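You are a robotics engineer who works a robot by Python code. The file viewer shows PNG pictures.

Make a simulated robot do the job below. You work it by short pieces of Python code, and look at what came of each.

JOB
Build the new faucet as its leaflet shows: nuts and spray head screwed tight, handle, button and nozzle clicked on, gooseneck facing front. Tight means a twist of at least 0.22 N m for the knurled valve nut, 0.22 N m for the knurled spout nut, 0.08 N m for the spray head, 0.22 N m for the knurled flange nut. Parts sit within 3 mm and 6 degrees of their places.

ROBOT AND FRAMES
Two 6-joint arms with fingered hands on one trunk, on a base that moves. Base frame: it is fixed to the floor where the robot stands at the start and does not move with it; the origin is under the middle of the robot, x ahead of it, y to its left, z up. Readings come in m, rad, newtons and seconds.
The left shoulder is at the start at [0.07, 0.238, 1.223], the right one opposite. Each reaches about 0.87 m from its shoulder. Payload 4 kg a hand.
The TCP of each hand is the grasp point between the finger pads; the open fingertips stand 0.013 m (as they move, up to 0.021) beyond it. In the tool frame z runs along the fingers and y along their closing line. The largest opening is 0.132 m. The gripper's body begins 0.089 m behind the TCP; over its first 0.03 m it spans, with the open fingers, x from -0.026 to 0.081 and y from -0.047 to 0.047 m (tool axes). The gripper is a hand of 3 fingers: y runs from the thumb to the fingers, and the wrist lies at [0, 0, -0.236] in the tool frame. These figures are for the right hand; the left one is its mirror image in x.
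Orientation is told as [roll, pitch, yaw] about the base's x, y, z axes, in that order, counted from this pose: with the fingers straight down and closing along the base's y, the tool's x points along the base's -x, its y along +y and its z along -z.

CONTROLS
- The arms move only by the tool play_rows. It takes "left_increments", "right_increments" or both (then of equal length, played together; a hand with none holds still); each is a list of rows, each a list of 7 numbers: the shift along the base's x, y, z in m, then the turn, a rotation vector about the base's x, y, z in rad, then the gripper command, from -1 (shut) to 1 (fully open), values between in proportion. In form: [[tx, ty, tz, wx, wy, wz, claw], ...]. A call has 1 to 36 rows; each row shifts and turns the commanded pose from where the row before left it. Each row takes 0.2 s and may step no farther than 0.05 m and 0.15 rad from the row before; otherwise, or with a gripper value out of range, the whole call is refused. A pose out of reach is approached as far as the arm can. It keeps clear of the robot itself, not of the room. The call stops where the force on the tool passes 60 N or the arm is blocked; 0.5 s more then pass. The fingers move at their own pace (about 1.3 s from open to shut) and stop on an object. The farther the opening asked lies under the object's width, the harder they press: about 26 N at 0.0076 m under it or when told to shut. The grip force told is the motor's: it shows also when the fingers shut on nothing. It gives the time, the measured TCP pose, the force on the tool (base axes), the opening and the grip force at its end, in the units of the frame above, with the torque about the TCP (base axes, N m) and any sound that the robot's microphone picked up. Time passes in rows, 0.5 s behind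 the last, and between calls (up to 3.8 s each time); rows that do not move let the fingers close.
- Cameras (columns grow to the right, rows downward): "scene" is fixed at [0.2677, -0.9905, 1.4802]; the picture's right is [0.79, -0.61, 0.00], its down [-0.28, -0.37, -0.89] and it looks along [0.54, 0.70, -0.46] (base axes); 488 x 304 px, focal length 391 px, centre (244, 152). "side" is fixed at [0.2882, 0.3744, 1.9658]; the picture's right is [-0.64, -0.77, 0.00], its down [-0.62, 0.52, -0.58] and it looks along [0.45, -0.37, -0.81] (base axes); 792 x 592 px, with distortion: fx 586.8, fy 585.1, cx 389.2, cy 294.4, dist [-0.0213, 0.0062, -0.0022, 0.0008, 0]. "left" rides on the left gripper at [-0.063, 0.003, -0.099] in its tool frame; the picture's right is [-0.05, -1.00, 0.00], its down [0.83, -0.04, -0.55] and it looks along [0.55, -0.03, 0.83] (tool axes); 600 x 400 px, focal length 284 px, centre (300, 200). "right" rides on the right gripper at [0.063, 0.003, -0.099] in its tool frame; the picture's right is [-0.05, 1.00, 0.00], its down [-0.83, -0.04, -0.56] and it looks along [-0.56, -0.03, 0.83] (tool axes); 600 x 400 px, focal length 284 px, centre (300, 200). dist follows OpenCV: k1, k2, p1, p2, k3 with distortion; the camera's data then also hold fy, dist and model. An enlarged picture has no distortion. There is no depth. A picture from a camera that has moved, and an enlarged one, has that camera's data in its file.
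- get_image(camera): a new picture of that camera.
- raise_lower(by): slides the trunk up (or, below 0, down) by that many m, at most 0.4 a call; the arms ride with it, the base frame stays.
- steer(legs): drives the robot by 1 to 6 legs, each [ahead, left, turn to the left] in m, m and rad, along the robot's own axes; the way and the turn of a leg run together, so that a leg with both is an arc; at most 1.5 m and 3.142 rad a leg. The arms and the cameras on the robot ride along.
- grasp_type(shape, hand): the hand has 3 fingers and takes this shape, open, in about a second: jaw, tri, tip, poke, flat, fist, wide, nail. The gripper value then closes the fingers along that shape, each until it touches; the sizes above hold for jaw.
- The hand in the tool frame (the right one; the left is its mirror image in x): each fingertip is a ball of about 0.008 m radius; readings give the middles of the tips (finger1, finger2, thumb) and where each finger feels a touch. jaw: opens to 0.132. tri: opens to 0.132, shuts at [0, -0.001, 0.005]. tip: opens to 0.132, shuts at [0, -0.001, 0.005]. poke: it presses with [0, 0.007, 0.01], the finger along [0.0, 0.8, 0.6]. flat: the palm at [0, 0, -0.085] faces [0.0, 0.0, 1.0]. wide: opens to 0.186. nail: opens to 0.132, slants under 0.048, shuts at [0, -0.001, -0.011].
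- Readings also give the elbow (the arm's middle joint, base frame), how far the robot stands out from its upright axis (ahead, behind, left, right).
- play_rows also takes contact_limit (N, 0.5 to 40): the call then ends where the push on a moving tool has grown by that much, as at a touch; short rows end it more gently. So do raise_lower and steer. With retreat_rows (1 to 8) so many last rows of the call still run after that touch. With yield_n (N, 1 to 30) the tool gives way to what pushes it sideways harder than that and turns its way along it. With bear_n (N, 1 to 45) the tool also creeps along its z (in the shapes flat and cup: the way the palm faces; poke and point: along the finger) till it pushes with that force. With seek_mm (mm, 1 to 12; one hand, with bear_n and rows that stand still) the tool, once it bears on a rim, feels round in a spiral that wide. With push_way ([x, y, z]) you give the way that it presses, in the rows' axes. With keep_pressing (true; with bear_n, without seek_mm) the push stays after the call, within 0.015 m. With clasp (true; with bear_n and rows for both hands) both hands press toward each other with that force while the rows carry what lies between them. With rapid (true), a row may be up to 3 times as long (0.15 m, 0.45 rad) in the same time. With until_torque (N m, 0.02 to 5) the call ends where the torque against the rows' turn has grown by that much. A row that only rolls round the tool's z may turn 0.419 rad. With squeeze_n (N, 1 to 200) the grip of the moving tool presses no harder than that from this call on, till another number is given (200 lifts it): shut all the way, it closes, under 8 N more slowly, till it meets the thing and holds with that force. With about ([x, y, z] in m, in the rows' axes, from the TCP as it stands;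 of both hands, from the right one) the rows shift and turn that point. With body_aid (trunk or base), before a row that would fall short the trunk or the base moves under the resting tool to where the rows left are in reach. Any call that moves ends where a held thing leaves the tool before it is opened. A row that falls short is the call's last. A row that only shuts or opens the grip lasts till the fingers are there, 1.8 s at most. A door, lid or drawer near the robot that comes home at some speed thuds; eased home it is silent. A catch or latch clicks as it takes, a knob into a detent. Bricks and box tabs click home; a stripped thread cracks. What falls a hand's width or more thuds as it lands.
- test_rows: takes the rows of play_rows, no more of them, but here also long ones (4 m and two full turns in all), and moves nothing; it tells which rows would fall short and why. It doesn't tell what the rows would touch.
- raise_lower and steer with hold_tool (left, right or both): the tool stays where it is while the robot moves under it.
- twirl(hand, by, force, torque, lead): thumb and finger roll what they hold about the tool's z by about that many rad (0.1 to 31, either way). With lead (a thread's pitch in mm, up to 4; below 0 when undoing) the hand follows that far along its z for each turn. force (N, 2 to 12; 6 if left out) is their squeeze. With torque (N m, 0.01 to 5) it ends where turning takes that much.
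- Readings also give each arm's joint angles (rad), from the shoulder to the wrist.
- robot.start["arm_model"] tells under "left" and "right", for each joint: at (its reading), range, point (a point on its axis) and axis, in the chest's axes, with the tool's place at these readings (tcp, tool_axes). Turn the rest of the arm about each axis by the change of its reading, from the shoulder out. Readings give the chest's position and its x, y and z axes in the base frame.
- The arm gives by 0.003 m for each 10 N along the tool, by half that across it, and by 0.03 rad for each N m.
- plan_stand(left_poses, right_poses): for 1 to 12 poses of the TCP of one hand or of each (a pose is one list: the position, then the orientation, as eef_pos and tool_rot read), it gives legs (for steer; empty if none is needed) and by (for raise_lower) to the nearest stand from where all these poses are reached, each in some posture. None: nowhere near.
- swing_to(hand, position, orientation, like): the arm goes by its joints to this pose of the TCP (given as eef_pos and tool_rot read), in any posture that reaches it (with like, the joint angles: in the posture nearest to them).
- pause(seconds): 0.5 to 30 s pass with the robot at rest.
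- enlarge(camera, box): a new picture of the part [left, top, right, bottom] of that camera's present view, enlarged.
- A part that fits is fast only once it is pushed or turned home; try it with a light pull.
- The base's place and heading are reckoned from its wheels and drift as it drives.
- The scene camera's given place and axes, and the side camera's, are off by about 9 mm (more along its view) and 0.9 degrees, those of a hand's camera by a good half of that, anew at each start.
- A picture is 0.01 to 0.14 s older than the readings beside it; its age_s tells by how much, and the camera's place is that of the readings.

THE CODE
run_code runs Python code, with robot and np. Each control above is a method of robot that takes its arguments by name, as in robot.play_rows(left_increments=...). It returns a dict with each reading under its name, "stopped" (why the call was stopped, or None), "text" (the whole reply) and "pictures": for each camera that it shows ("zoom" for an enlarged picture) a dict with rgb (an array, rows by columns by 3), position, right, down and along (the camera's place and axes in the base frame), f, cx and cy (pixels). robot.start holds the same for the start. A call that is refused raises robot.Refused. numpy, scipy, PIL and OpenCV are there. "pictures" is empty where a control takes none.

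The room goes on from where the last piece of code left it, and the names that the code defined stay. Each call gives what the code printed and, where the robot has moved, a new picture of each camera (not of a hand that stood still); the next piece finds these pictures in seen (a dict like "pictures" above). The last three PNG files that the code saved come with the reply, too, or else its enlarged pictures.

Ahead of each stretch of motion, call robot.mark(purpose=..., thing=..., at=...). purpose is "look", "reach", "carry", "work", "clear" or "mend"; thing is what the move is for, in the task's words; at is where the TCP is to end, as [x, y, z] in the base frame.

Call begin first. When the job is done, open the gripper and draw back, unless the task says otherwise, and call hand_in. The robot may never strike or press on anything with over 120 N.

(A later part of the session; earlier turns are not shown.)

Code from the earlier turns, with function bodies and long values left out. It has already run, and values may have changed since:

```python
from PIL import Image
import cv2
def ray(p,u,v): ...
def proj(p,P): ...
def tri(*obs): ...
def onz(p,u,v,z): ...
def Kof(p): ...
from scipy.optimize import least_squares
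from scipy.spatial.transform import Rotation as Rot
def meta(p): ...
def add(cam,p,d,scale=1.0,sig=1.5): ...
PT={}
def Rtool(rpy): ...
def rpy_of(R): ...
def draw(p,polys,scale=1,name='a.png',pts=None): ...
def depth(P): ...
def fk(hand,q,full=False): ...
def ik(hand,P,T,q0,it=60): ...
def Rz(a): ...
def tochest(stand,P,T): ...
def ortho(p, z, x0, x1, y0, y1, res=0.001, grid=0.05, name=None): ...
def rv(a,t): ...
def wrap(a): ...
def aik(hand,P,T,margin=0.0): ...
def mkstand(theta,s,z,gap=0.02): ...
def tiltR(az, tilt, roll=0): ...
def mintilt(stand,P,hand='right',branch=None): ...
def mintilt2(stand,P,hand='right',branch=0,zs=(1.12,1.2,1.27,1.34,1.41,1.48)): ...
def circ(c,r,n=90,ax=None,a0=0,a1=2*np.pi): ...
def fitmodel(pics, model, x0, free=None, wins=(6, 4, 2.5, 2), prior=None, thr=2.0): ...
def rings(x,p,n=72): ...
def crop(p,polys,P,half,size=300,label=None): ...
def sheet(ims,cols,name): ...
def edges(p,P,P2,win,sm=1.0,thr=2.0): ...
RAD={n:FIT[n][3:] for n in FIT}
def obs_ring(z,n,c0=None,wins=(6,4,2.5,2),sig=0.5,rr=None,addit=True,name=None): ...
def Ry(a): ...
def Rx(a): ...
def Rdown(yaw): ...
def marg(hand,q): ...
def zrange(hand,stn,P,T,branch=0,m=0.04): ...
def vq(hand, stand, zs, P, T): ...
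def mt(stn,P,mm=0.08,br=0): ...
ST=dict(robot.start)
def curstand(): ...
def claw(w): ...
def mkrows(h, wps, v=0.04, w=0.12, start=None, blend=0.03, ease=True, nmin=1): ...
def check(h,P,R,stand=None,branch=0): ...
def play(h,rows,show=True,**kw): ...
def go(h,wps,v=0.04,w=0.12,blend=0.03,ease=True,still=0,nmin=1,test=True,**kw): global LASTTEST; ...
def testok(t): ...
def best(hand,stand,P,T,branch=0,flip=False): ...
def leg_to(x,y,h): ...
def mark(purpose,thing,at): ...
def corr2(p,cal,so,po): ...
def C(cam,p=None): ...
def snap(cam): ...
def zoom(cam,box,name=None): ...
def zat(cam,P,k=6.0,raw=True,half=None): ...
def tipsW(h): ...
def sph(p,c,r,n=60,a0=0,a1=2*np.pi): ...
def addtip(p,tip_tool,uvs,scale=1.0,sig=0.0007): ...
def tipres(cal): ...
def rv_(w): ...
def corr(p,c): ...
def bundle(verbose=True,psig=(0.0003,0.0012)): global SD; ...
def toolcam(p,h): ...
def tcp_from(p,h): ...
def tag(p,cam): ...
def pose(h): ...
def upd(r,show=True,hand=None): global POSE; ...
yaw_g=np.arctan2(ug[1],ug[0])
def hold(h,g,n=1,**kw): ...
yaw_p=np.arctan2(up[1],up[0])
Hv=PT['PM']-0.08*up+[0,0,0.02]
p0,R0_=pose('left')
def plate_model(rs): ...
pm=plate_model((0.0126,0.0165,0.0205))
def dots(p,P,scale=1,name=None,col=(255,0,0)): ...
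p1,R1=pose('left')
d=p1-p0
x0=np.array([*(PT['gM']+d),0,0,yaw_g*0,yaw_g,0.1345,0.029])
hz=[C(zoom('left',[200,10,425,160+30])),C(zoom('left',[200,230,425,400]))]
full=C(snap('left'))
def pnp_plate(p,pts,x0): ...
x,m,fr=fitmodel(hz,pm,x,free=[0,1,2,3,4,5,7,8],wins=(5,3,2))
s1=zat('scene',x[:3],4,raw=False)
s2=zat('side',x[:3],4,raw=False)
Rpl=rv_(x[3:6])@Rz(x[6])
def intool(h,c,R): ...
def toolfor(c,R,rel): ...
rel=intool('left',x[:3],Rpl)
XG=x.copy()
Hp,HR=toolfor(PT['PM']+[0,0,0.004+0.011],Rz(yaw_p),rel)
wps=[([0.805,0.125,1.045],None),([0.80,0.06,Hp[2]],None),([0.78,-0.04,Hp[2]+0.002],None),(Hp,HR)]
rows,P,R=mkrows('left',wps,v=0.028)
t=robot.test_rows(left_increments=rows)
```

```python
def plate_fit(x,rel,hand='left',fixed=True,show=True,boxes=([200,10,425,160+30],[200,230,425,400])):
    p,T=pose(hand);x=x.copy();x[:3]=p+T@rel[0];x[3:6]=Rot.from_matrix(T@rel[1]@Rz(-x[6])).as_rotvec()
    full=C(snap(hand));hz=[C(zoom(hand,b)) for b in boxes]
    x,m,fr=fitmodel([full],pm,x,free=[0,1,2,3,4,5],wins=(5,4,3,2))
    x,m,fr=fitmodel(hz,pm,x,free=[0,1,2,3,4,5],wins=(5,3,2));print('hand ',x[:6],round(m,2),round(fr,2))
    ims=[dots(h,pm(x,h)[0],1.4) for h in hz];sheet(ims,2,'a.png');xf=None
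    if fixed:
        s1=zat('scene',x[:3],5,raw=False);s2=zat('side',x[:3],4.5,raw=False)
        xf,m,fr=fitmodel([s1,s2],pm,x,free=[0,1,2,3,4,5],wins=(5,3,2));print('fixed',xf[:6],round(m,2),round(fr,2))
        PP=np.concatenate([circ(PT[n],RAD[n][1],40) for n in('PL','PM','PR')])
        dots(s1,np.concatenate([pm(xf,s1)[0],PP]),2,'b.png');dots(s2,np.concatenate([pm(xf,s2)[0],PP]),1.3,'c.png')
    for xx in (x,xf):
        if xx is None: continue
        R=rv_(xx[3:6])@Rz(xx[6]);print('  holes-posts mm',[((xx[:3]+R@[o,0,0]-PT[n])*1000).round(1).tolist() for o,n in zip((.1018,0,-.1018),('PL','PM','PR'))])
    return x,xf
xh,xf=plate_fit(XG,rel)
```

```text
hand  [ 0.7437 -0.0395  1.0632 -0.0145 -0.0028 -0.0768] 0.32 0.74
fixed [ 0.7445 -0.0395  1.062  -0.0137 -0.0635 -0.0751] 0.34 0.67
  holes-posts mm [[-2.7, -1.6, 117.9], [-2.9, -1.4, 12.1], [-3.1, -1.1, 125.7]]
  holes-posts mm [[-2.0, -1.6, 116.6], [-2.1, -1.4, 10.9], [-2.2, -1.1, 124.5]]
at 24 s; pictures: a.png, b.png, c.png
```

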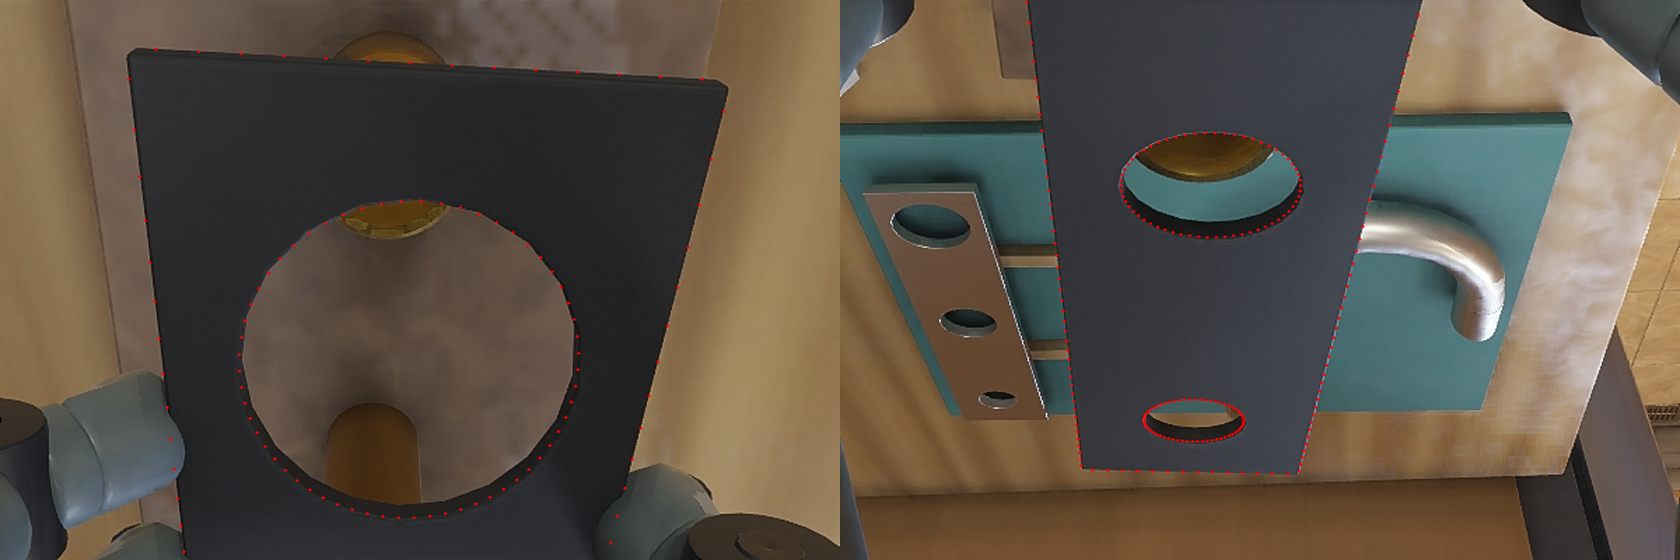

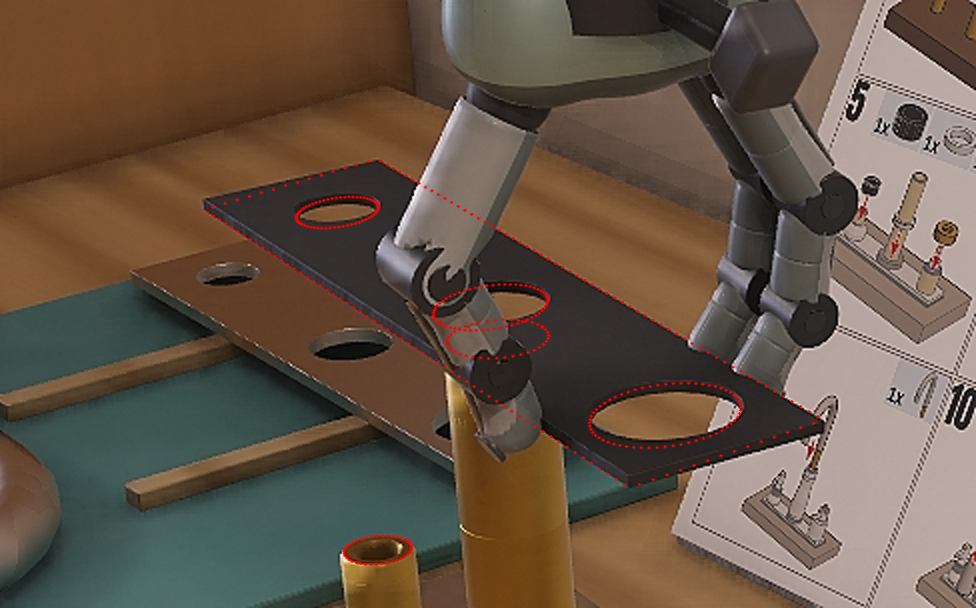

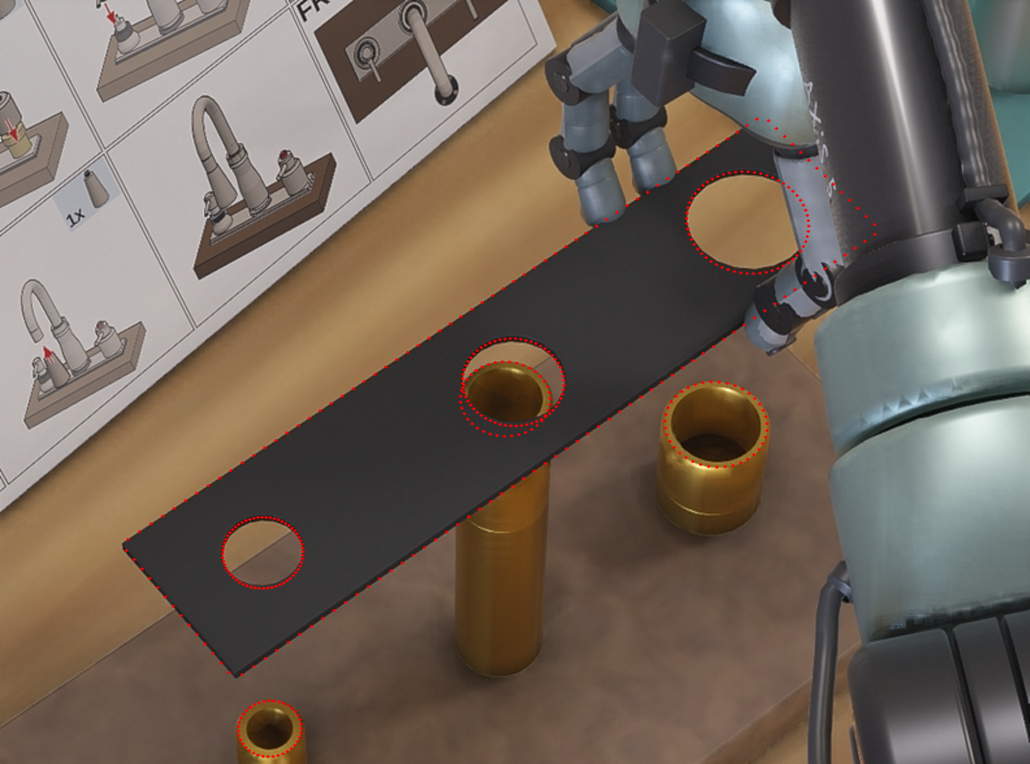

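```python
Rpl=rv_(xh[3:6])@Rz(xh[6]);c=(xh[:3]+xf[:3])/2
rel=intool('left',c,Rpl);rel_h=intool('left',xh[:3],Rpl)
a,RA=toolfor(PT['PM']+[0,0,0.008],Rz(yaw_p),rel);b,_=toolfor(PT['PM']+[0,0,-0.010],Rz(yaw_p),rel)
mark('carry','gasket',[b[0],b[1],0.90])
go('left',[(a,RA),(b,RA)],v=0.004,blend=0.001,contact_limit=3)
xh,xf=plate_fit(xh,rel_h)
```

```text
l t 25.9 p [ 0.7443 -0.1174  1.0444] rpy [-0.005  0.107 -1.588] F [0.4, -0.9, -0.5] M [-0.07, -0.01, 0.03] w 0.0543 g 19.4
hand  [ 0.7462 -0.0379  1.0432  0.0031  0.0038 -0.0748] 0.29 0.76
fixed [ 0.7469 -0.0368  1.042   0.0068 -0.0524 -0.0703] 0.4 0.67
  holes-posts mm [[-0.4, -0.0, 99.6], [-0.4, 0.2, -7.9], [-0.5, 0.4, 103.8]]
  holes-posts mm [[-0.2, 1.1, 98.7], [0.3, 1.3, -9.0], [0.7, 1.5, 102.4]]
at 26 s; pictures: scene, left, side, a.png, b.png, c.png
```

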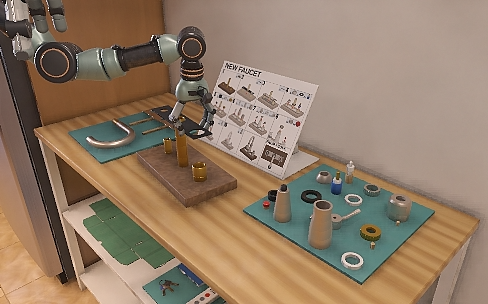

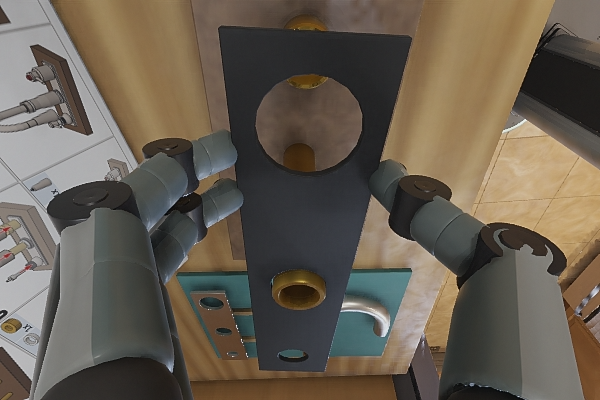

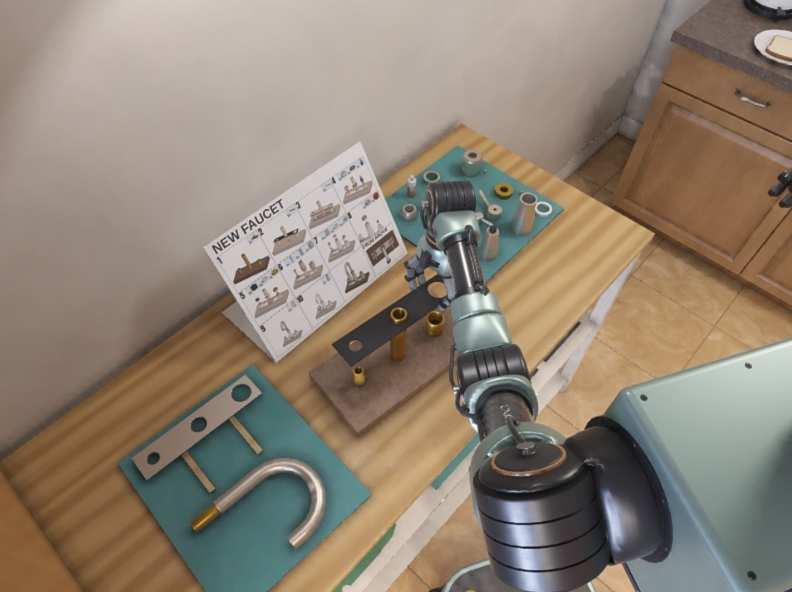

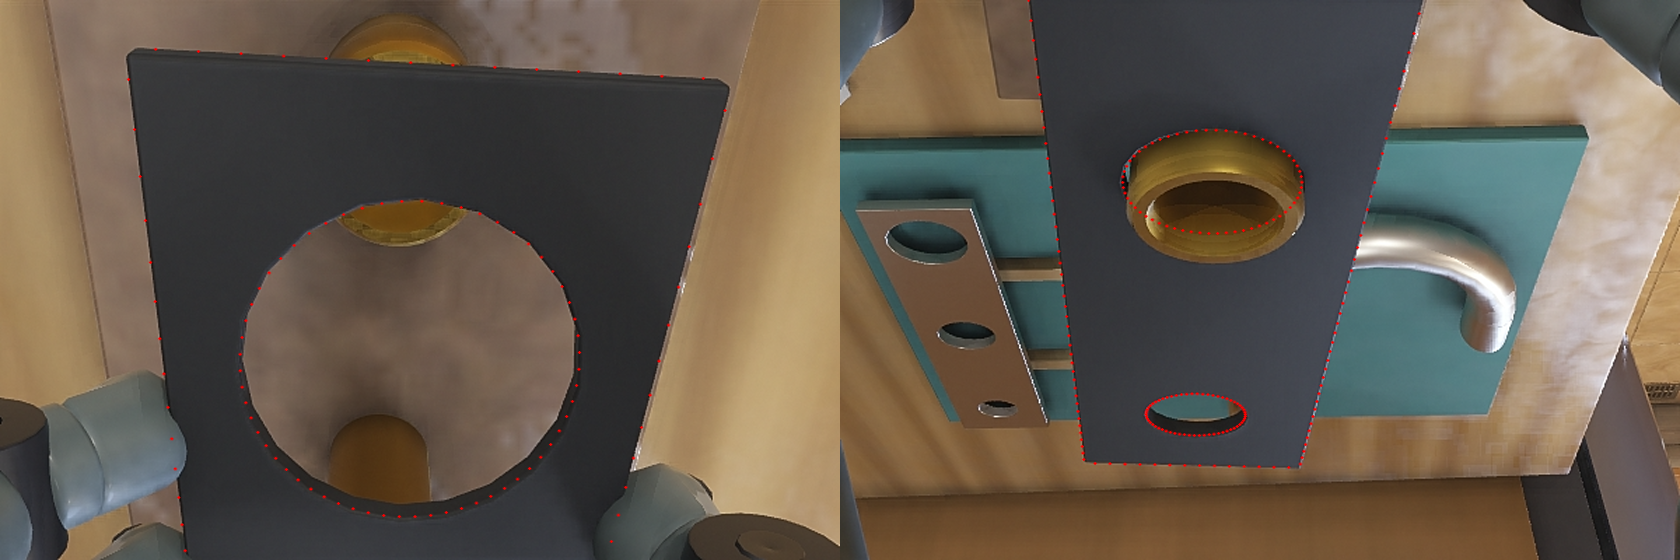

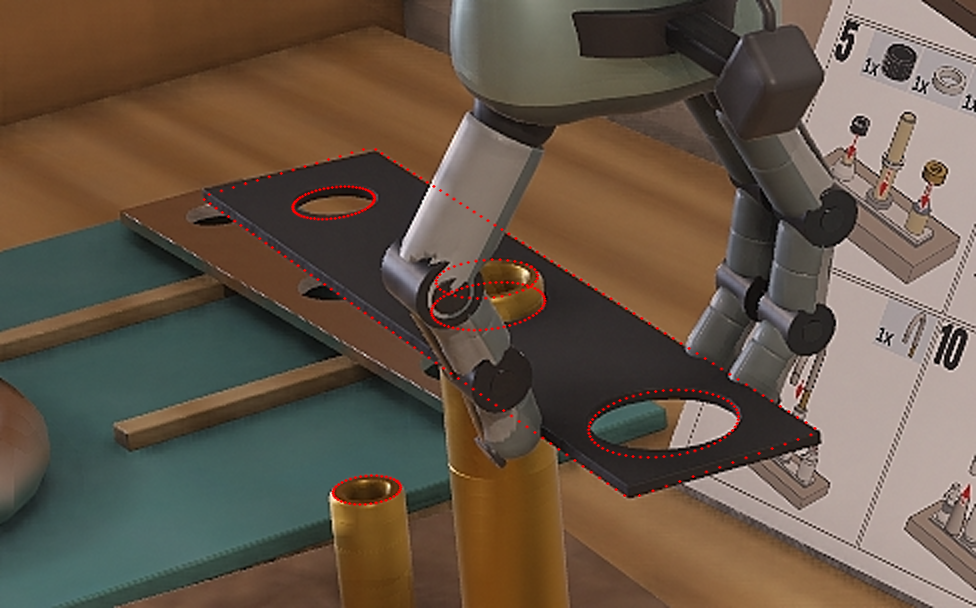

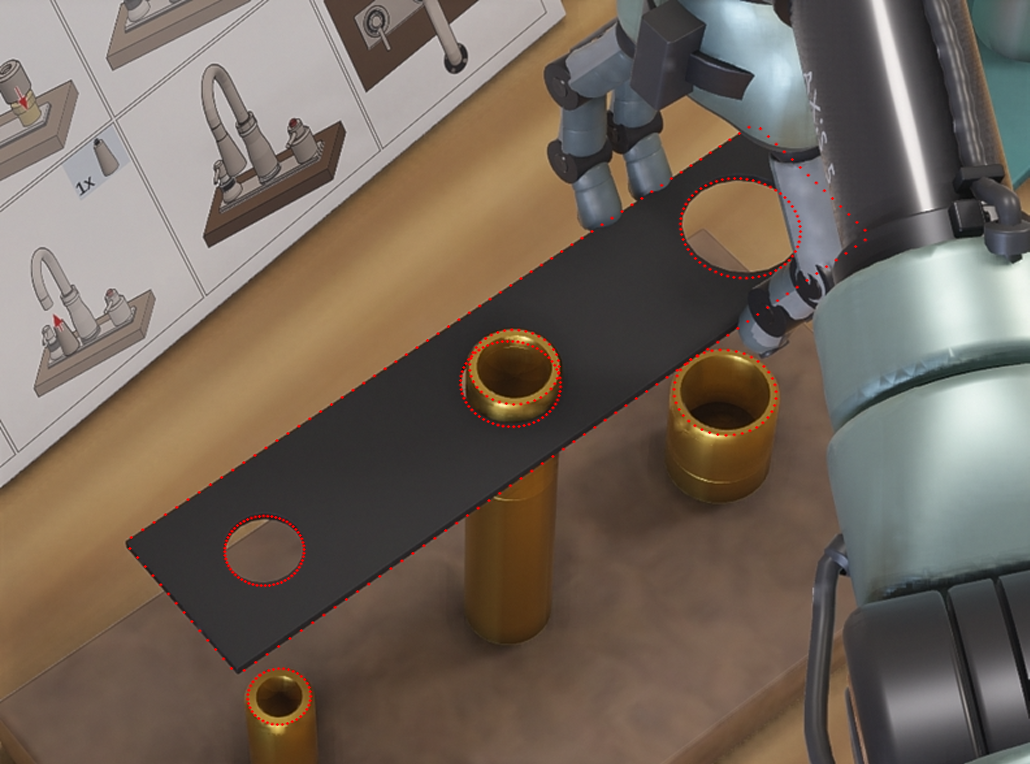

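```python
z=zat('left',PT['PM'],half=0.025);xx,m,fr,im=obs_ring(z,'PM',wins=(14,8,4,2.5),sig=1.5);print(xx[:3]-PT['PM'],fr)
rel_h=intool('left',xh[:3],rv_(xh[3:6])@Rz(xh[6]))
upd(robot.raise_lower(by=-0.089,contact_limit=3),hand='left')
xh,xf=plate_fit(xh,rel_h);print(curstand())
```

```text
[-0.001 -0.001  0.   ] 0.9513888888888888
l t 32.0 p [ 0.7455 -0.1182  0.955 ] rpy [-0.004  0.107 -1.589] F [-0.1, -1.6, 0.3] M [-0.06, -0.02, -0.03] w 0.0542 g 19.6
hand  [ 0.7476 -0.0389  0.9533 -0.0031 -0.0015 -0.0788] 0.3 0.85
fixed [ 0.7473 -0.0373  0.9534 -0.0021  0.0114 -0.0763] 0.3 0.79
  holes-posts mm [[1.4, -1.0, 9.1], [1.0, -0.8, -97.8], [0.6, -0.5, 14.6]]
  holes-posts mm [[0.8, 0.6, 9.3], [0.7, 0.8, -97.7], [0.5, 1.1, 14.6]]
(0.1466, 0.0021, -0.405, 1.3749)
at 32 s; pictures: scene, right, left, side, a.png, b.png, c.png
```

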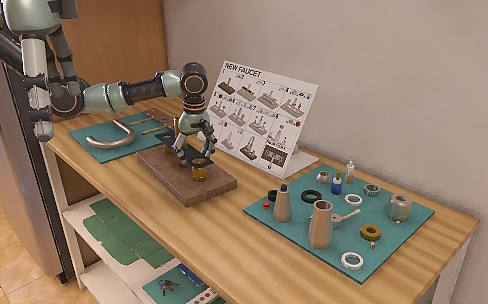

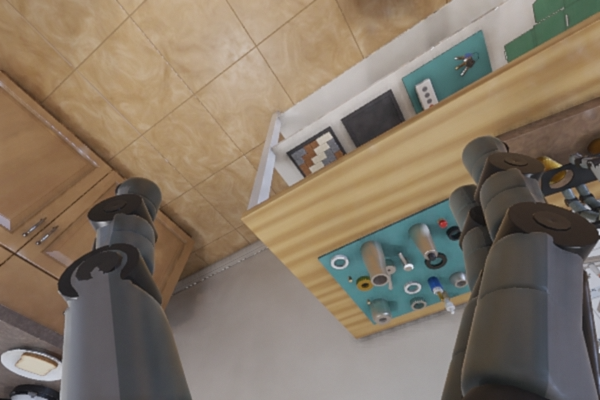

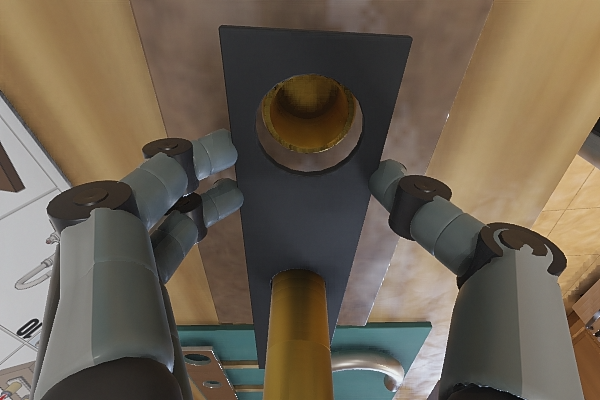

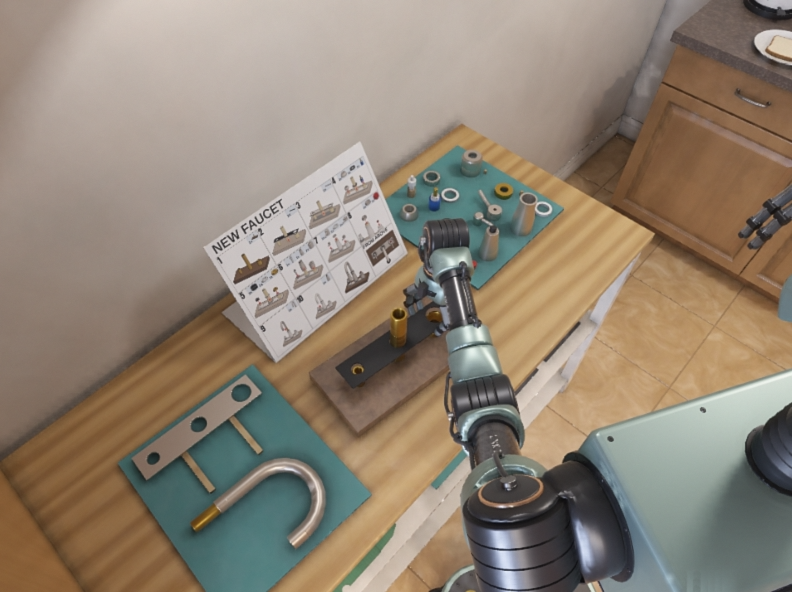

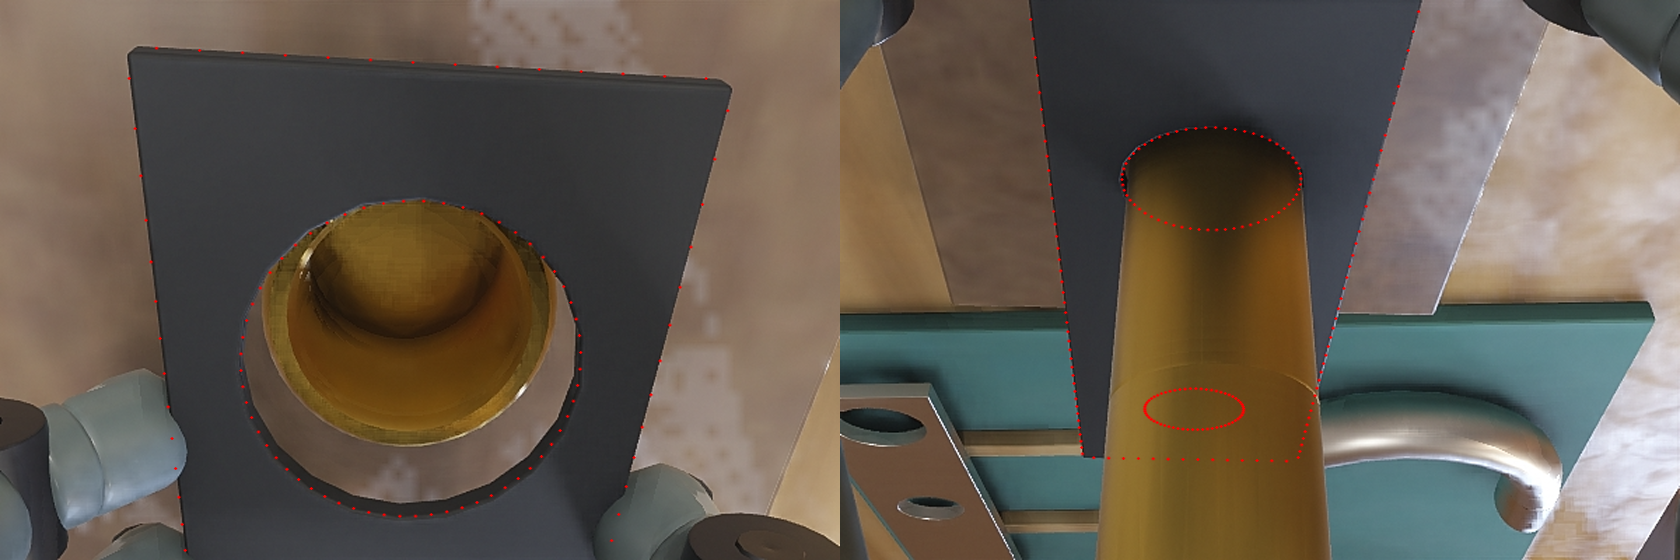

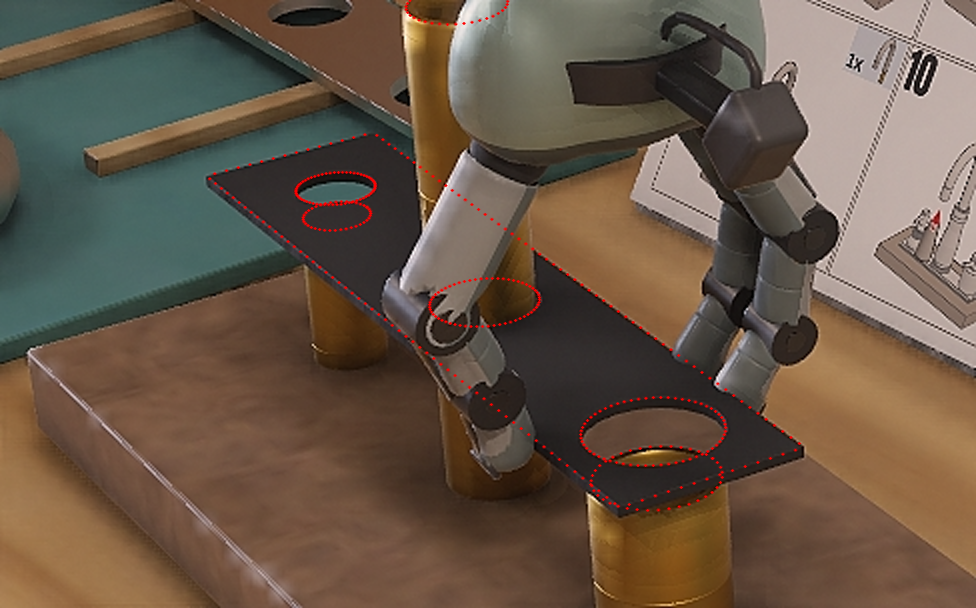

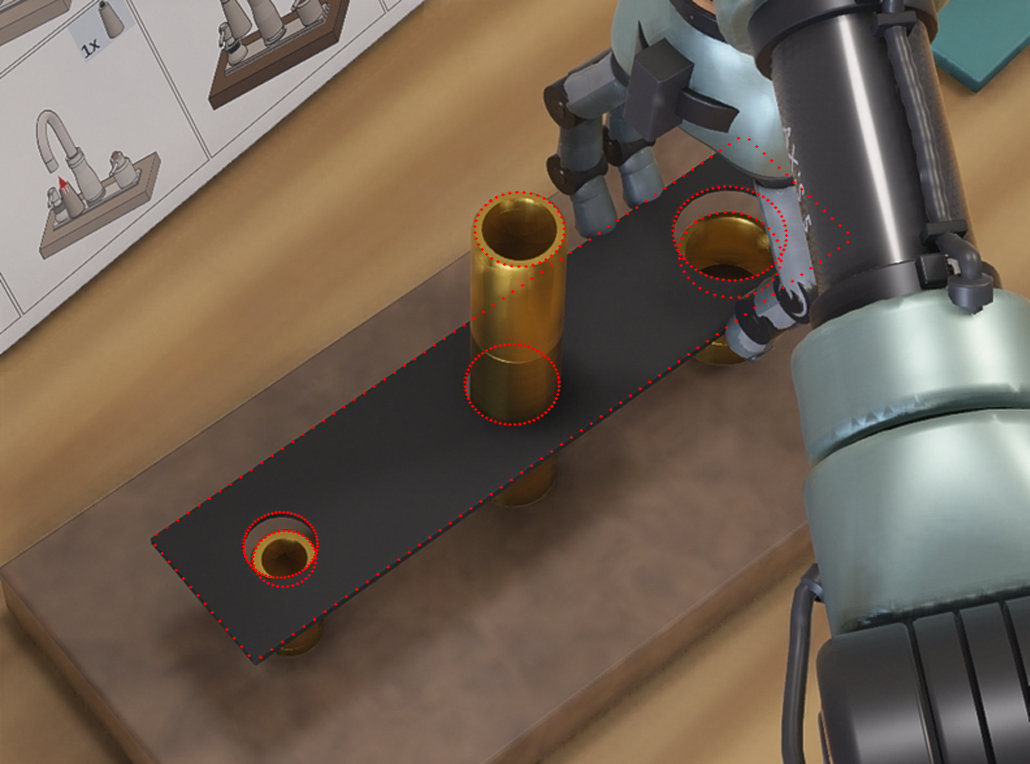

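```python
z=zat('left',PT['PR'],half=0.03);xx,m,fr,im=obs_ring(z,'PR',wins=(12,8,4,2.5),sig=1.5);print(xx[:3]-PT['PR'],fr)
rel_h=intool('left',xh[:3],rv_(xh[3:6])@Rz(xh[6]))
p,T=pose('left');a=p+[-0.0007,-0.0007,-0.003]
r=go('left',[(a,Rz(0.002)@T),([a[0],a[1],0.9075],None)],v=0.005,blend=0.001,contact_limit=3)
xh,xf=plate_fit(xh,rel_h)
```

```text
[ 0.0004 -0.0013  0.    ] 0.8771929824561403
l t 34.6 p [ 0.7447 -0.1177  0.9089] rpy [-0.002  0.106 -1.586] F [-0.7, 0.9, 2.5] M [-0.08, -0.08, 0.05] w 0.0542 g 19.5
hand  [ 0.7465 -0.0383  0.9039 -0.0424 -0.0054 -0.0741] 0.31 0.86
fixed [ 0.7468 -0.037   0.9033 -0.0376  0.0052 -0.0707] 0.37 0.76
  holes-posts mm [[-0.2, -0.5, -44.3], [-0.1, -0.2, -147.2], [-0.1, 0.1, -30.8]]
  holes-posts mm [[-0.2, 0.8, -44.4], [0.2, 1.1, -147.8], [0.6, 1.4, -31.9]]
at 35 s; pictures: scene, left, side, a.png, b.png, c.png
```

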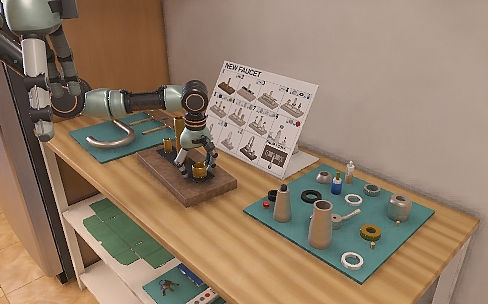

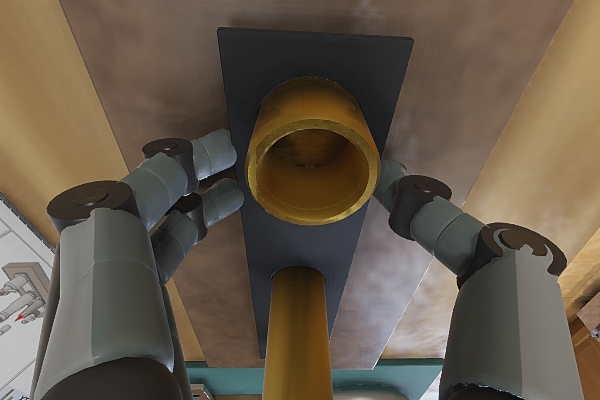

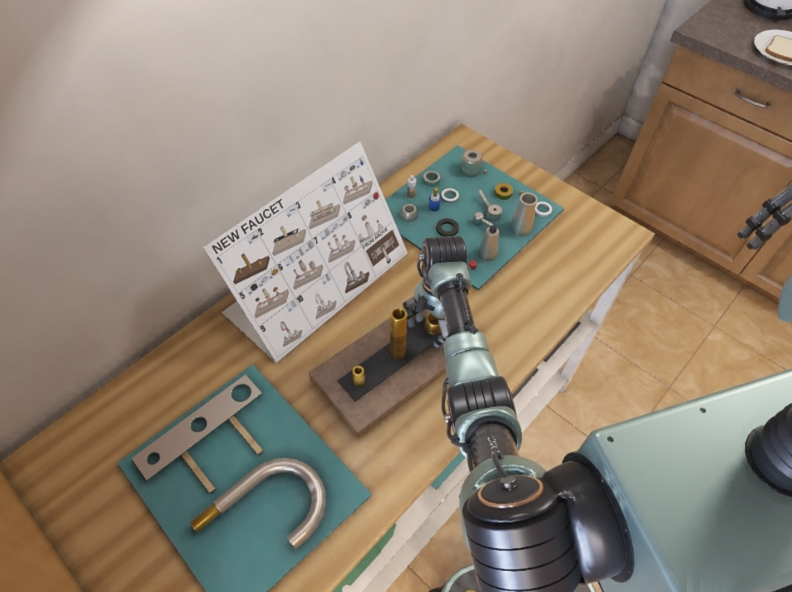

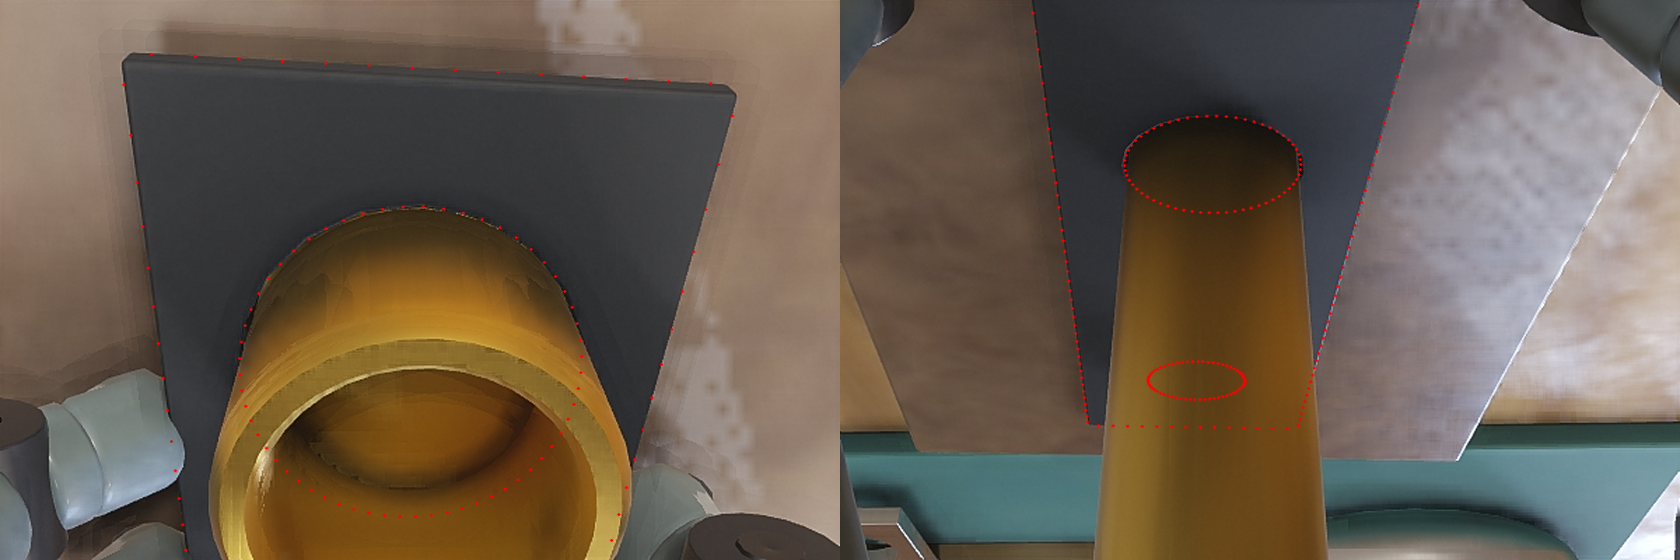

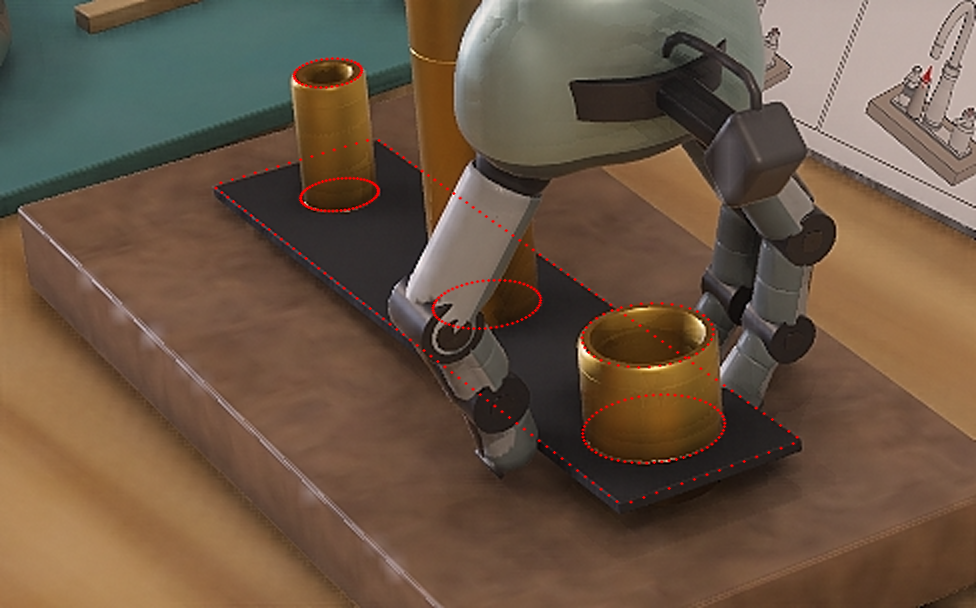

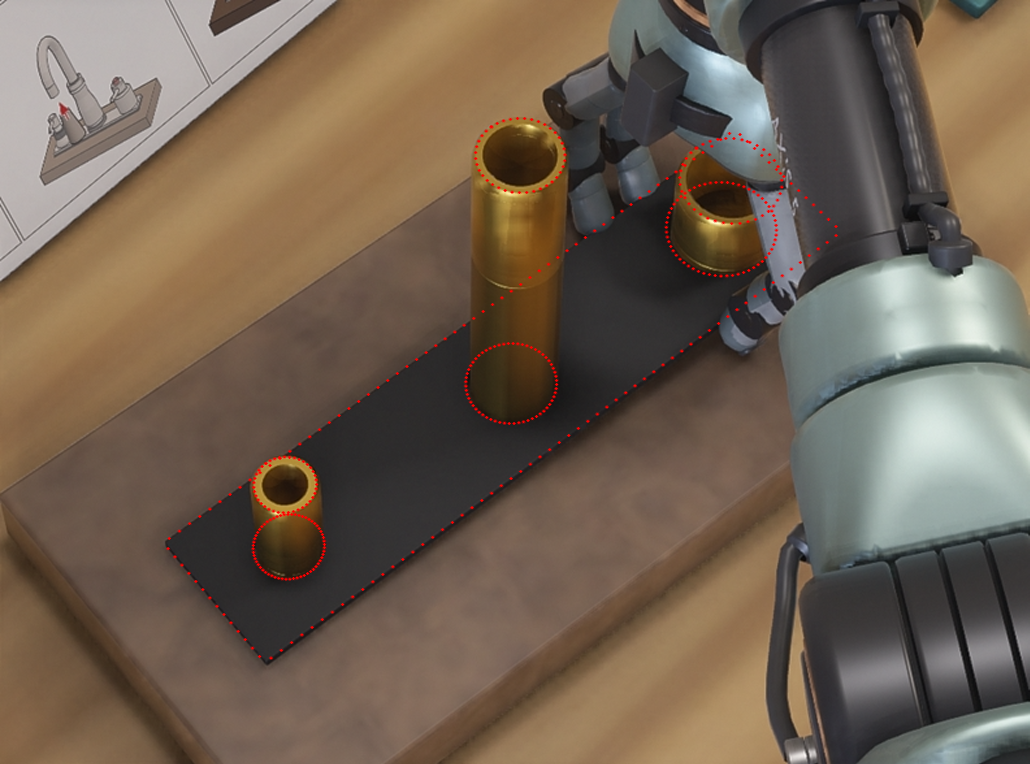

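```python
upl=PT['pL']-PT['pR'];upl[2]=0;upl/=np.linalg.norm(upl);yaw_pl=np.arctan2(upl[1],upl[0]);Rpl0=Rdown(yaw_pl-np.pi)
Gp=PT['pM']-0.064*upl
p,T=pose('left')
mark('clear','gasket',p+[0,0,0.06])
hold('left',claw(0.072),1)
wps=[(p+[0,-0.003,0.056],Rdown(yaw_p-np.pi)),([0.80,-0.108,0.97],None),([0.848,-0.06,0.972],None),([0.862,0.04,0.972],None),([0.872,0.19,0.965],Rpl0),([Gp[0],Gp[1],0.96],Rpl0)]
rows,P,R=mkrows('left',wps,v=0.032,blend=0.02)
print(check('left',P,R))
t=robot.test_rows(left_increments=rows);print(t['text'],len(rows));print(P)
print(Gp,zrange('left',curstand(),[Gp[0],Gp[1],0.885],Rpl0,m=0.08))
```

```text
l t 36.0 p [ 0.7438 -0.1164  0.9086] rpy [-0.001  0.107 -1.588] F [-1.2, 0.1, 2.8] M [-0.06, -0.11, -0.02] w 0.073 g 0.0
(array([0.15, 0.15, 0.16, 0.2 , 0.25, 0.3 , 0.32, 0.34, 0.33, 0.3 , 0.28, 0.27, 0.27, 0.27, 0.28, 0.3 , 0.33, 0.37, 0.36, 0.32]), array([ 0.8268,  0.5922,  0.    ,  0.6708,  0.3877, -1.588 ,  0.0094]))
every row is in reach
left fingertips at the last pose, as now bent (base frame): [[0.936, 0.289, 0.955], [0.931, 0.313, 0.955], [0.843, 0.295, 0.956]] 19
[[ 0.7438 -0.1164  0.9086]
 [ 0.744  -0.1177  0.9255]
 [ 0.7466 -0.1194  0.9543]
 [ 0.7661 -0.1158  0.9669]
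 [ 0.795  -0.1071  0.9694]
 [ 0.8188 -0.0892  0.9708]
 [ 0.8397 -0.067   0.9716]
 [ 0.8508 -0.0399  0.972 ]
 [ 0.8551 -0.0095  0.972 ]
 [ 0.8593  0.021   0.972 ]
 [ 0.8627  0.0516  0.9714]
 [ 0.8648  0.0822  0.97  ]
 [ 0.8669  0.1129  0.9686]
 [ 0.8689  0.1435  0.9672]
 [ 0.871   0.1742  0.9657]
 [ 0.8741  0.2048  0.9643]
 [ 0.8782  0.2352  0.9629]
 [ 0.8824  0.2657  0.9615]
 [ 0.8856  0.2885  0.9605]
 [ 0.887   0.2992  0.96  ]]
[0.887  0.2992 0.883 ] 1.17-1.34
at 36 s; pictures: scene, left, side
```

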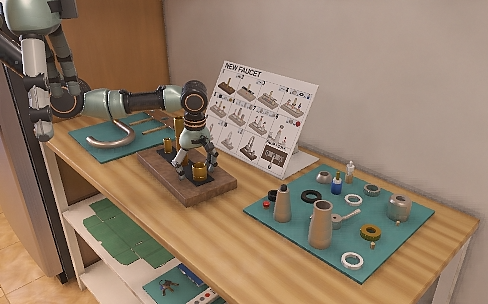

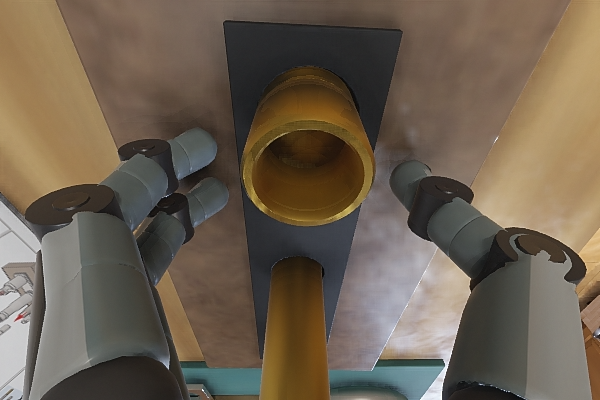

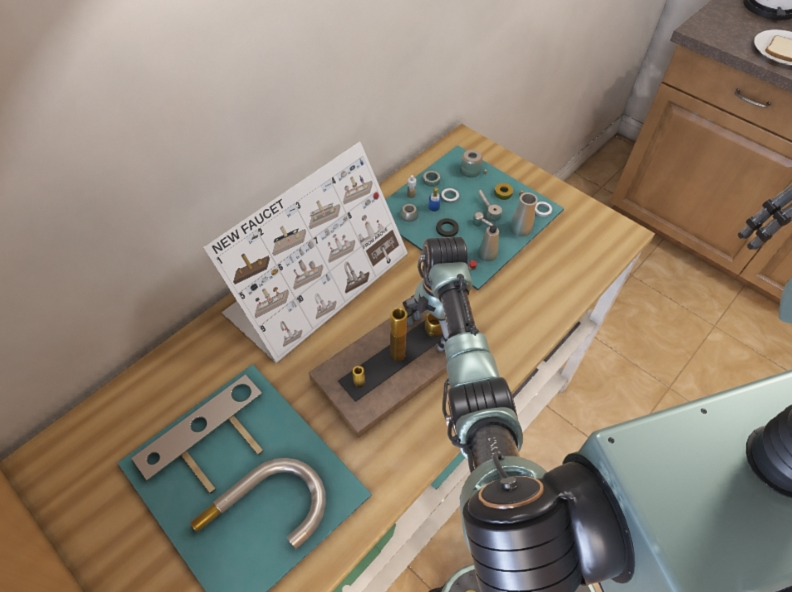

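```python
z=zat('left',PT['PR'],half=0.03);xx,m,fr,im=obs_ring(z,'PR',wins=(14,8,4,2.5),sig=1.5);print(xx[:3]-PT['PR'],fr)
mark('reach','deck plate',[Gp[0],Gp[1],0.885])
wps=[(p+[0,-0.003,0.056],Rdown(yaw_p-np.pi)),([0.805,-0.112,0.972],None),([0.858,-0.065,0.978],None),([0.868,0.04,0.978],None),([0.874,0.19,0.975],Rpl0),([Gp[0],Gp[1],0.975],Rpl0)]
go('left',wps,v=0.032,blend=0.02)
ims=[]
for n in ['pM','pR','pL']:
    x,m,fr,im=obs_ring(zat('left',PT[n],half=0.035),n,wins=(10,6,4,2.5),sig=1.2);ims.append(im);print(n,x[:3]-PT[n],fr)
bundle()
for n in ['pL','pM','pR','PL','PM','PR']: print(n,PT[n],SD[n])
ortho(C(snap('left')),0.877,0.80,0.96,0.2,0.5,res=0.0003,grid=0.01,name='a.png');
```

```text
[0.     0.0012 0.    ] 0.7887323943661971
l t 40.8 p [0.8871 0.2982 0.9737] rpy [-0.005 -0.007 -1.51 ] F [-0.2, -0.6, -0.4] M [-0.02, 0.0, 0.01] w 0.0724 g 0.1
pM [-0.0002 -0.0008  0.    ] 0.6805555555555556
pR [-0.0002 -0.0006  0.    ] 0.4838709677419355
pL [ 0.0001 -0.0008  0.    ] 0.875
cost 41.7 dof 250 tip rms 0.65
right [-0.003   0.0002 -0.0047 -0.0026 -0.003   0.0005] +- [0.0004 0.0003 0.0006 0.0016 0.0015 0.0015]
left [-0.0023  0.0051 -0.0032 -0.0026 -0.0051  0.0078] +- [0.0006 0.0004 0.0006 0.0025 0.0033 0.0021]
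stands {0: array([-0.0013, -0.0014,  0.0004])} last poses [(('left', 12, 1), array([ 0.0001, -0.0009, -0.    ,  0.0004,  0.0001, -0.    ])), (('left', 13, 1), array([-0.    ,  0.0001,  0.    , -0.0001,  0.0001, -0.0003]))]
pL [0.8776 0.4646 0.8831] [0.0006 0.0008 0.0008]
pM [0.8833 0.3626 0.8831] [0.0005 0.0007 0.0008]
pR [0.8891 0.2608 0.8831] [0.0005 0.0006 0.0008]
PL [0.7484 0.0636 0.9439] [0.0004 0.0006 0.0007]
PM [ 0.7464 -0.0384  1.0511] [0.0005 0.0007 0.0006]
PR [ 0.7447 -0.1404  0.939 ] [0.0004 0.0006 0.0006]
at 41 s; pictures: scene, left, side, a.png
```

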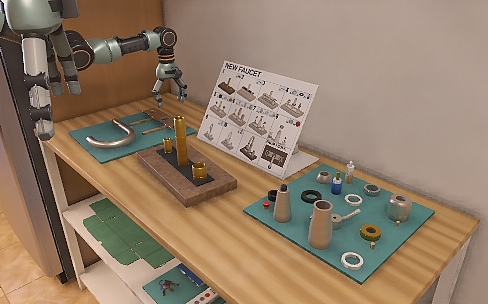

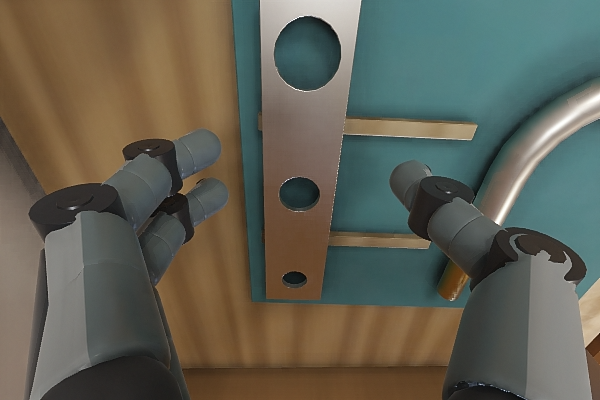

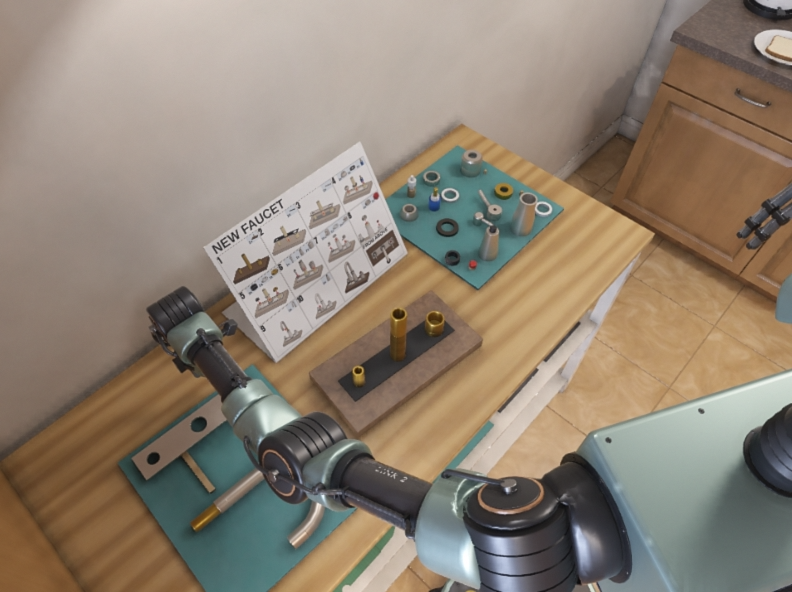

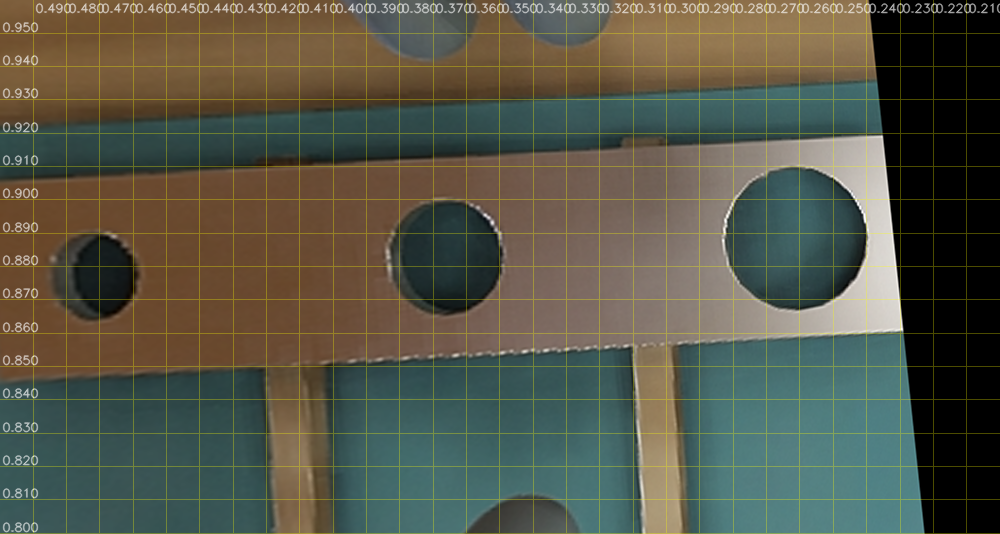

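```python
upl=PT['pL']-PT['pR'];upl[2]=0;upl/=np.linalg.norm(upl);yaw_pl=np.arctan2(upl[1],upl[0])
Rpl0=Rz(yaw_pl-np.pi)@Ry(-0.06)@np.diag([-1.,1,-1]);print(Rpl0[:,2])
Gp=PT['pM']-0.081*upl
mark('reach','deck plate',[Gp[0],Gp[1],0.885])
upd(robot.raise_lower(by=-0.062),hand='left')
r=go('left',[([Gp[0],Gp[1],0.900],Rpl0,claw(0.068)),([Gp[0],Gp[1],0.8848],Rpl0,claw(0.068))],v=0.01,blend=0.005,contact_limit=4)
if not r['stopped']:
    hold('left',-1,1,squeeze_n=200);print(ST['left_fingertips'],ST['left_touch'])
```

```text
[ 0.0034 -0.0599 -0.9982]
l t 42.1 p [0.8874 0.2979 0.9133] rpy [-0.006 -0.008 -1.508] F [-0.2, 0.4, -0.3] M [-0.03, 0.0, -0.01] w 0.0724 g 0.1
l t 44.0 p [0.8865 0.2822 0.8834] rpy [ 0.    -0.055 -1.515] F [0.5, 0.2, 1.6] M [-0.02, -0.04, 0.03] w 0.0681 g 0.0
l t 45.3 p [0.8867 0.2819 0.8832] rpy [ 0.002 -0.054 -1.514] F [0.6, 0.8, 0.8] M [0.04, -0.11, 0.04] w 0.052 g 26.2
[[-0.0126, 0.0361, 0.0049], [0.0124, 0.0352, 0.0048], [-0.0003, -0.0328, 0.0039]] [[-0.012, 0.0302, 0.005], [0.0116, 0.0312, 0.0061], [-0.0002, -0.0288, 0.004]]
at 45 s; pictures: scene, right, left, side
```

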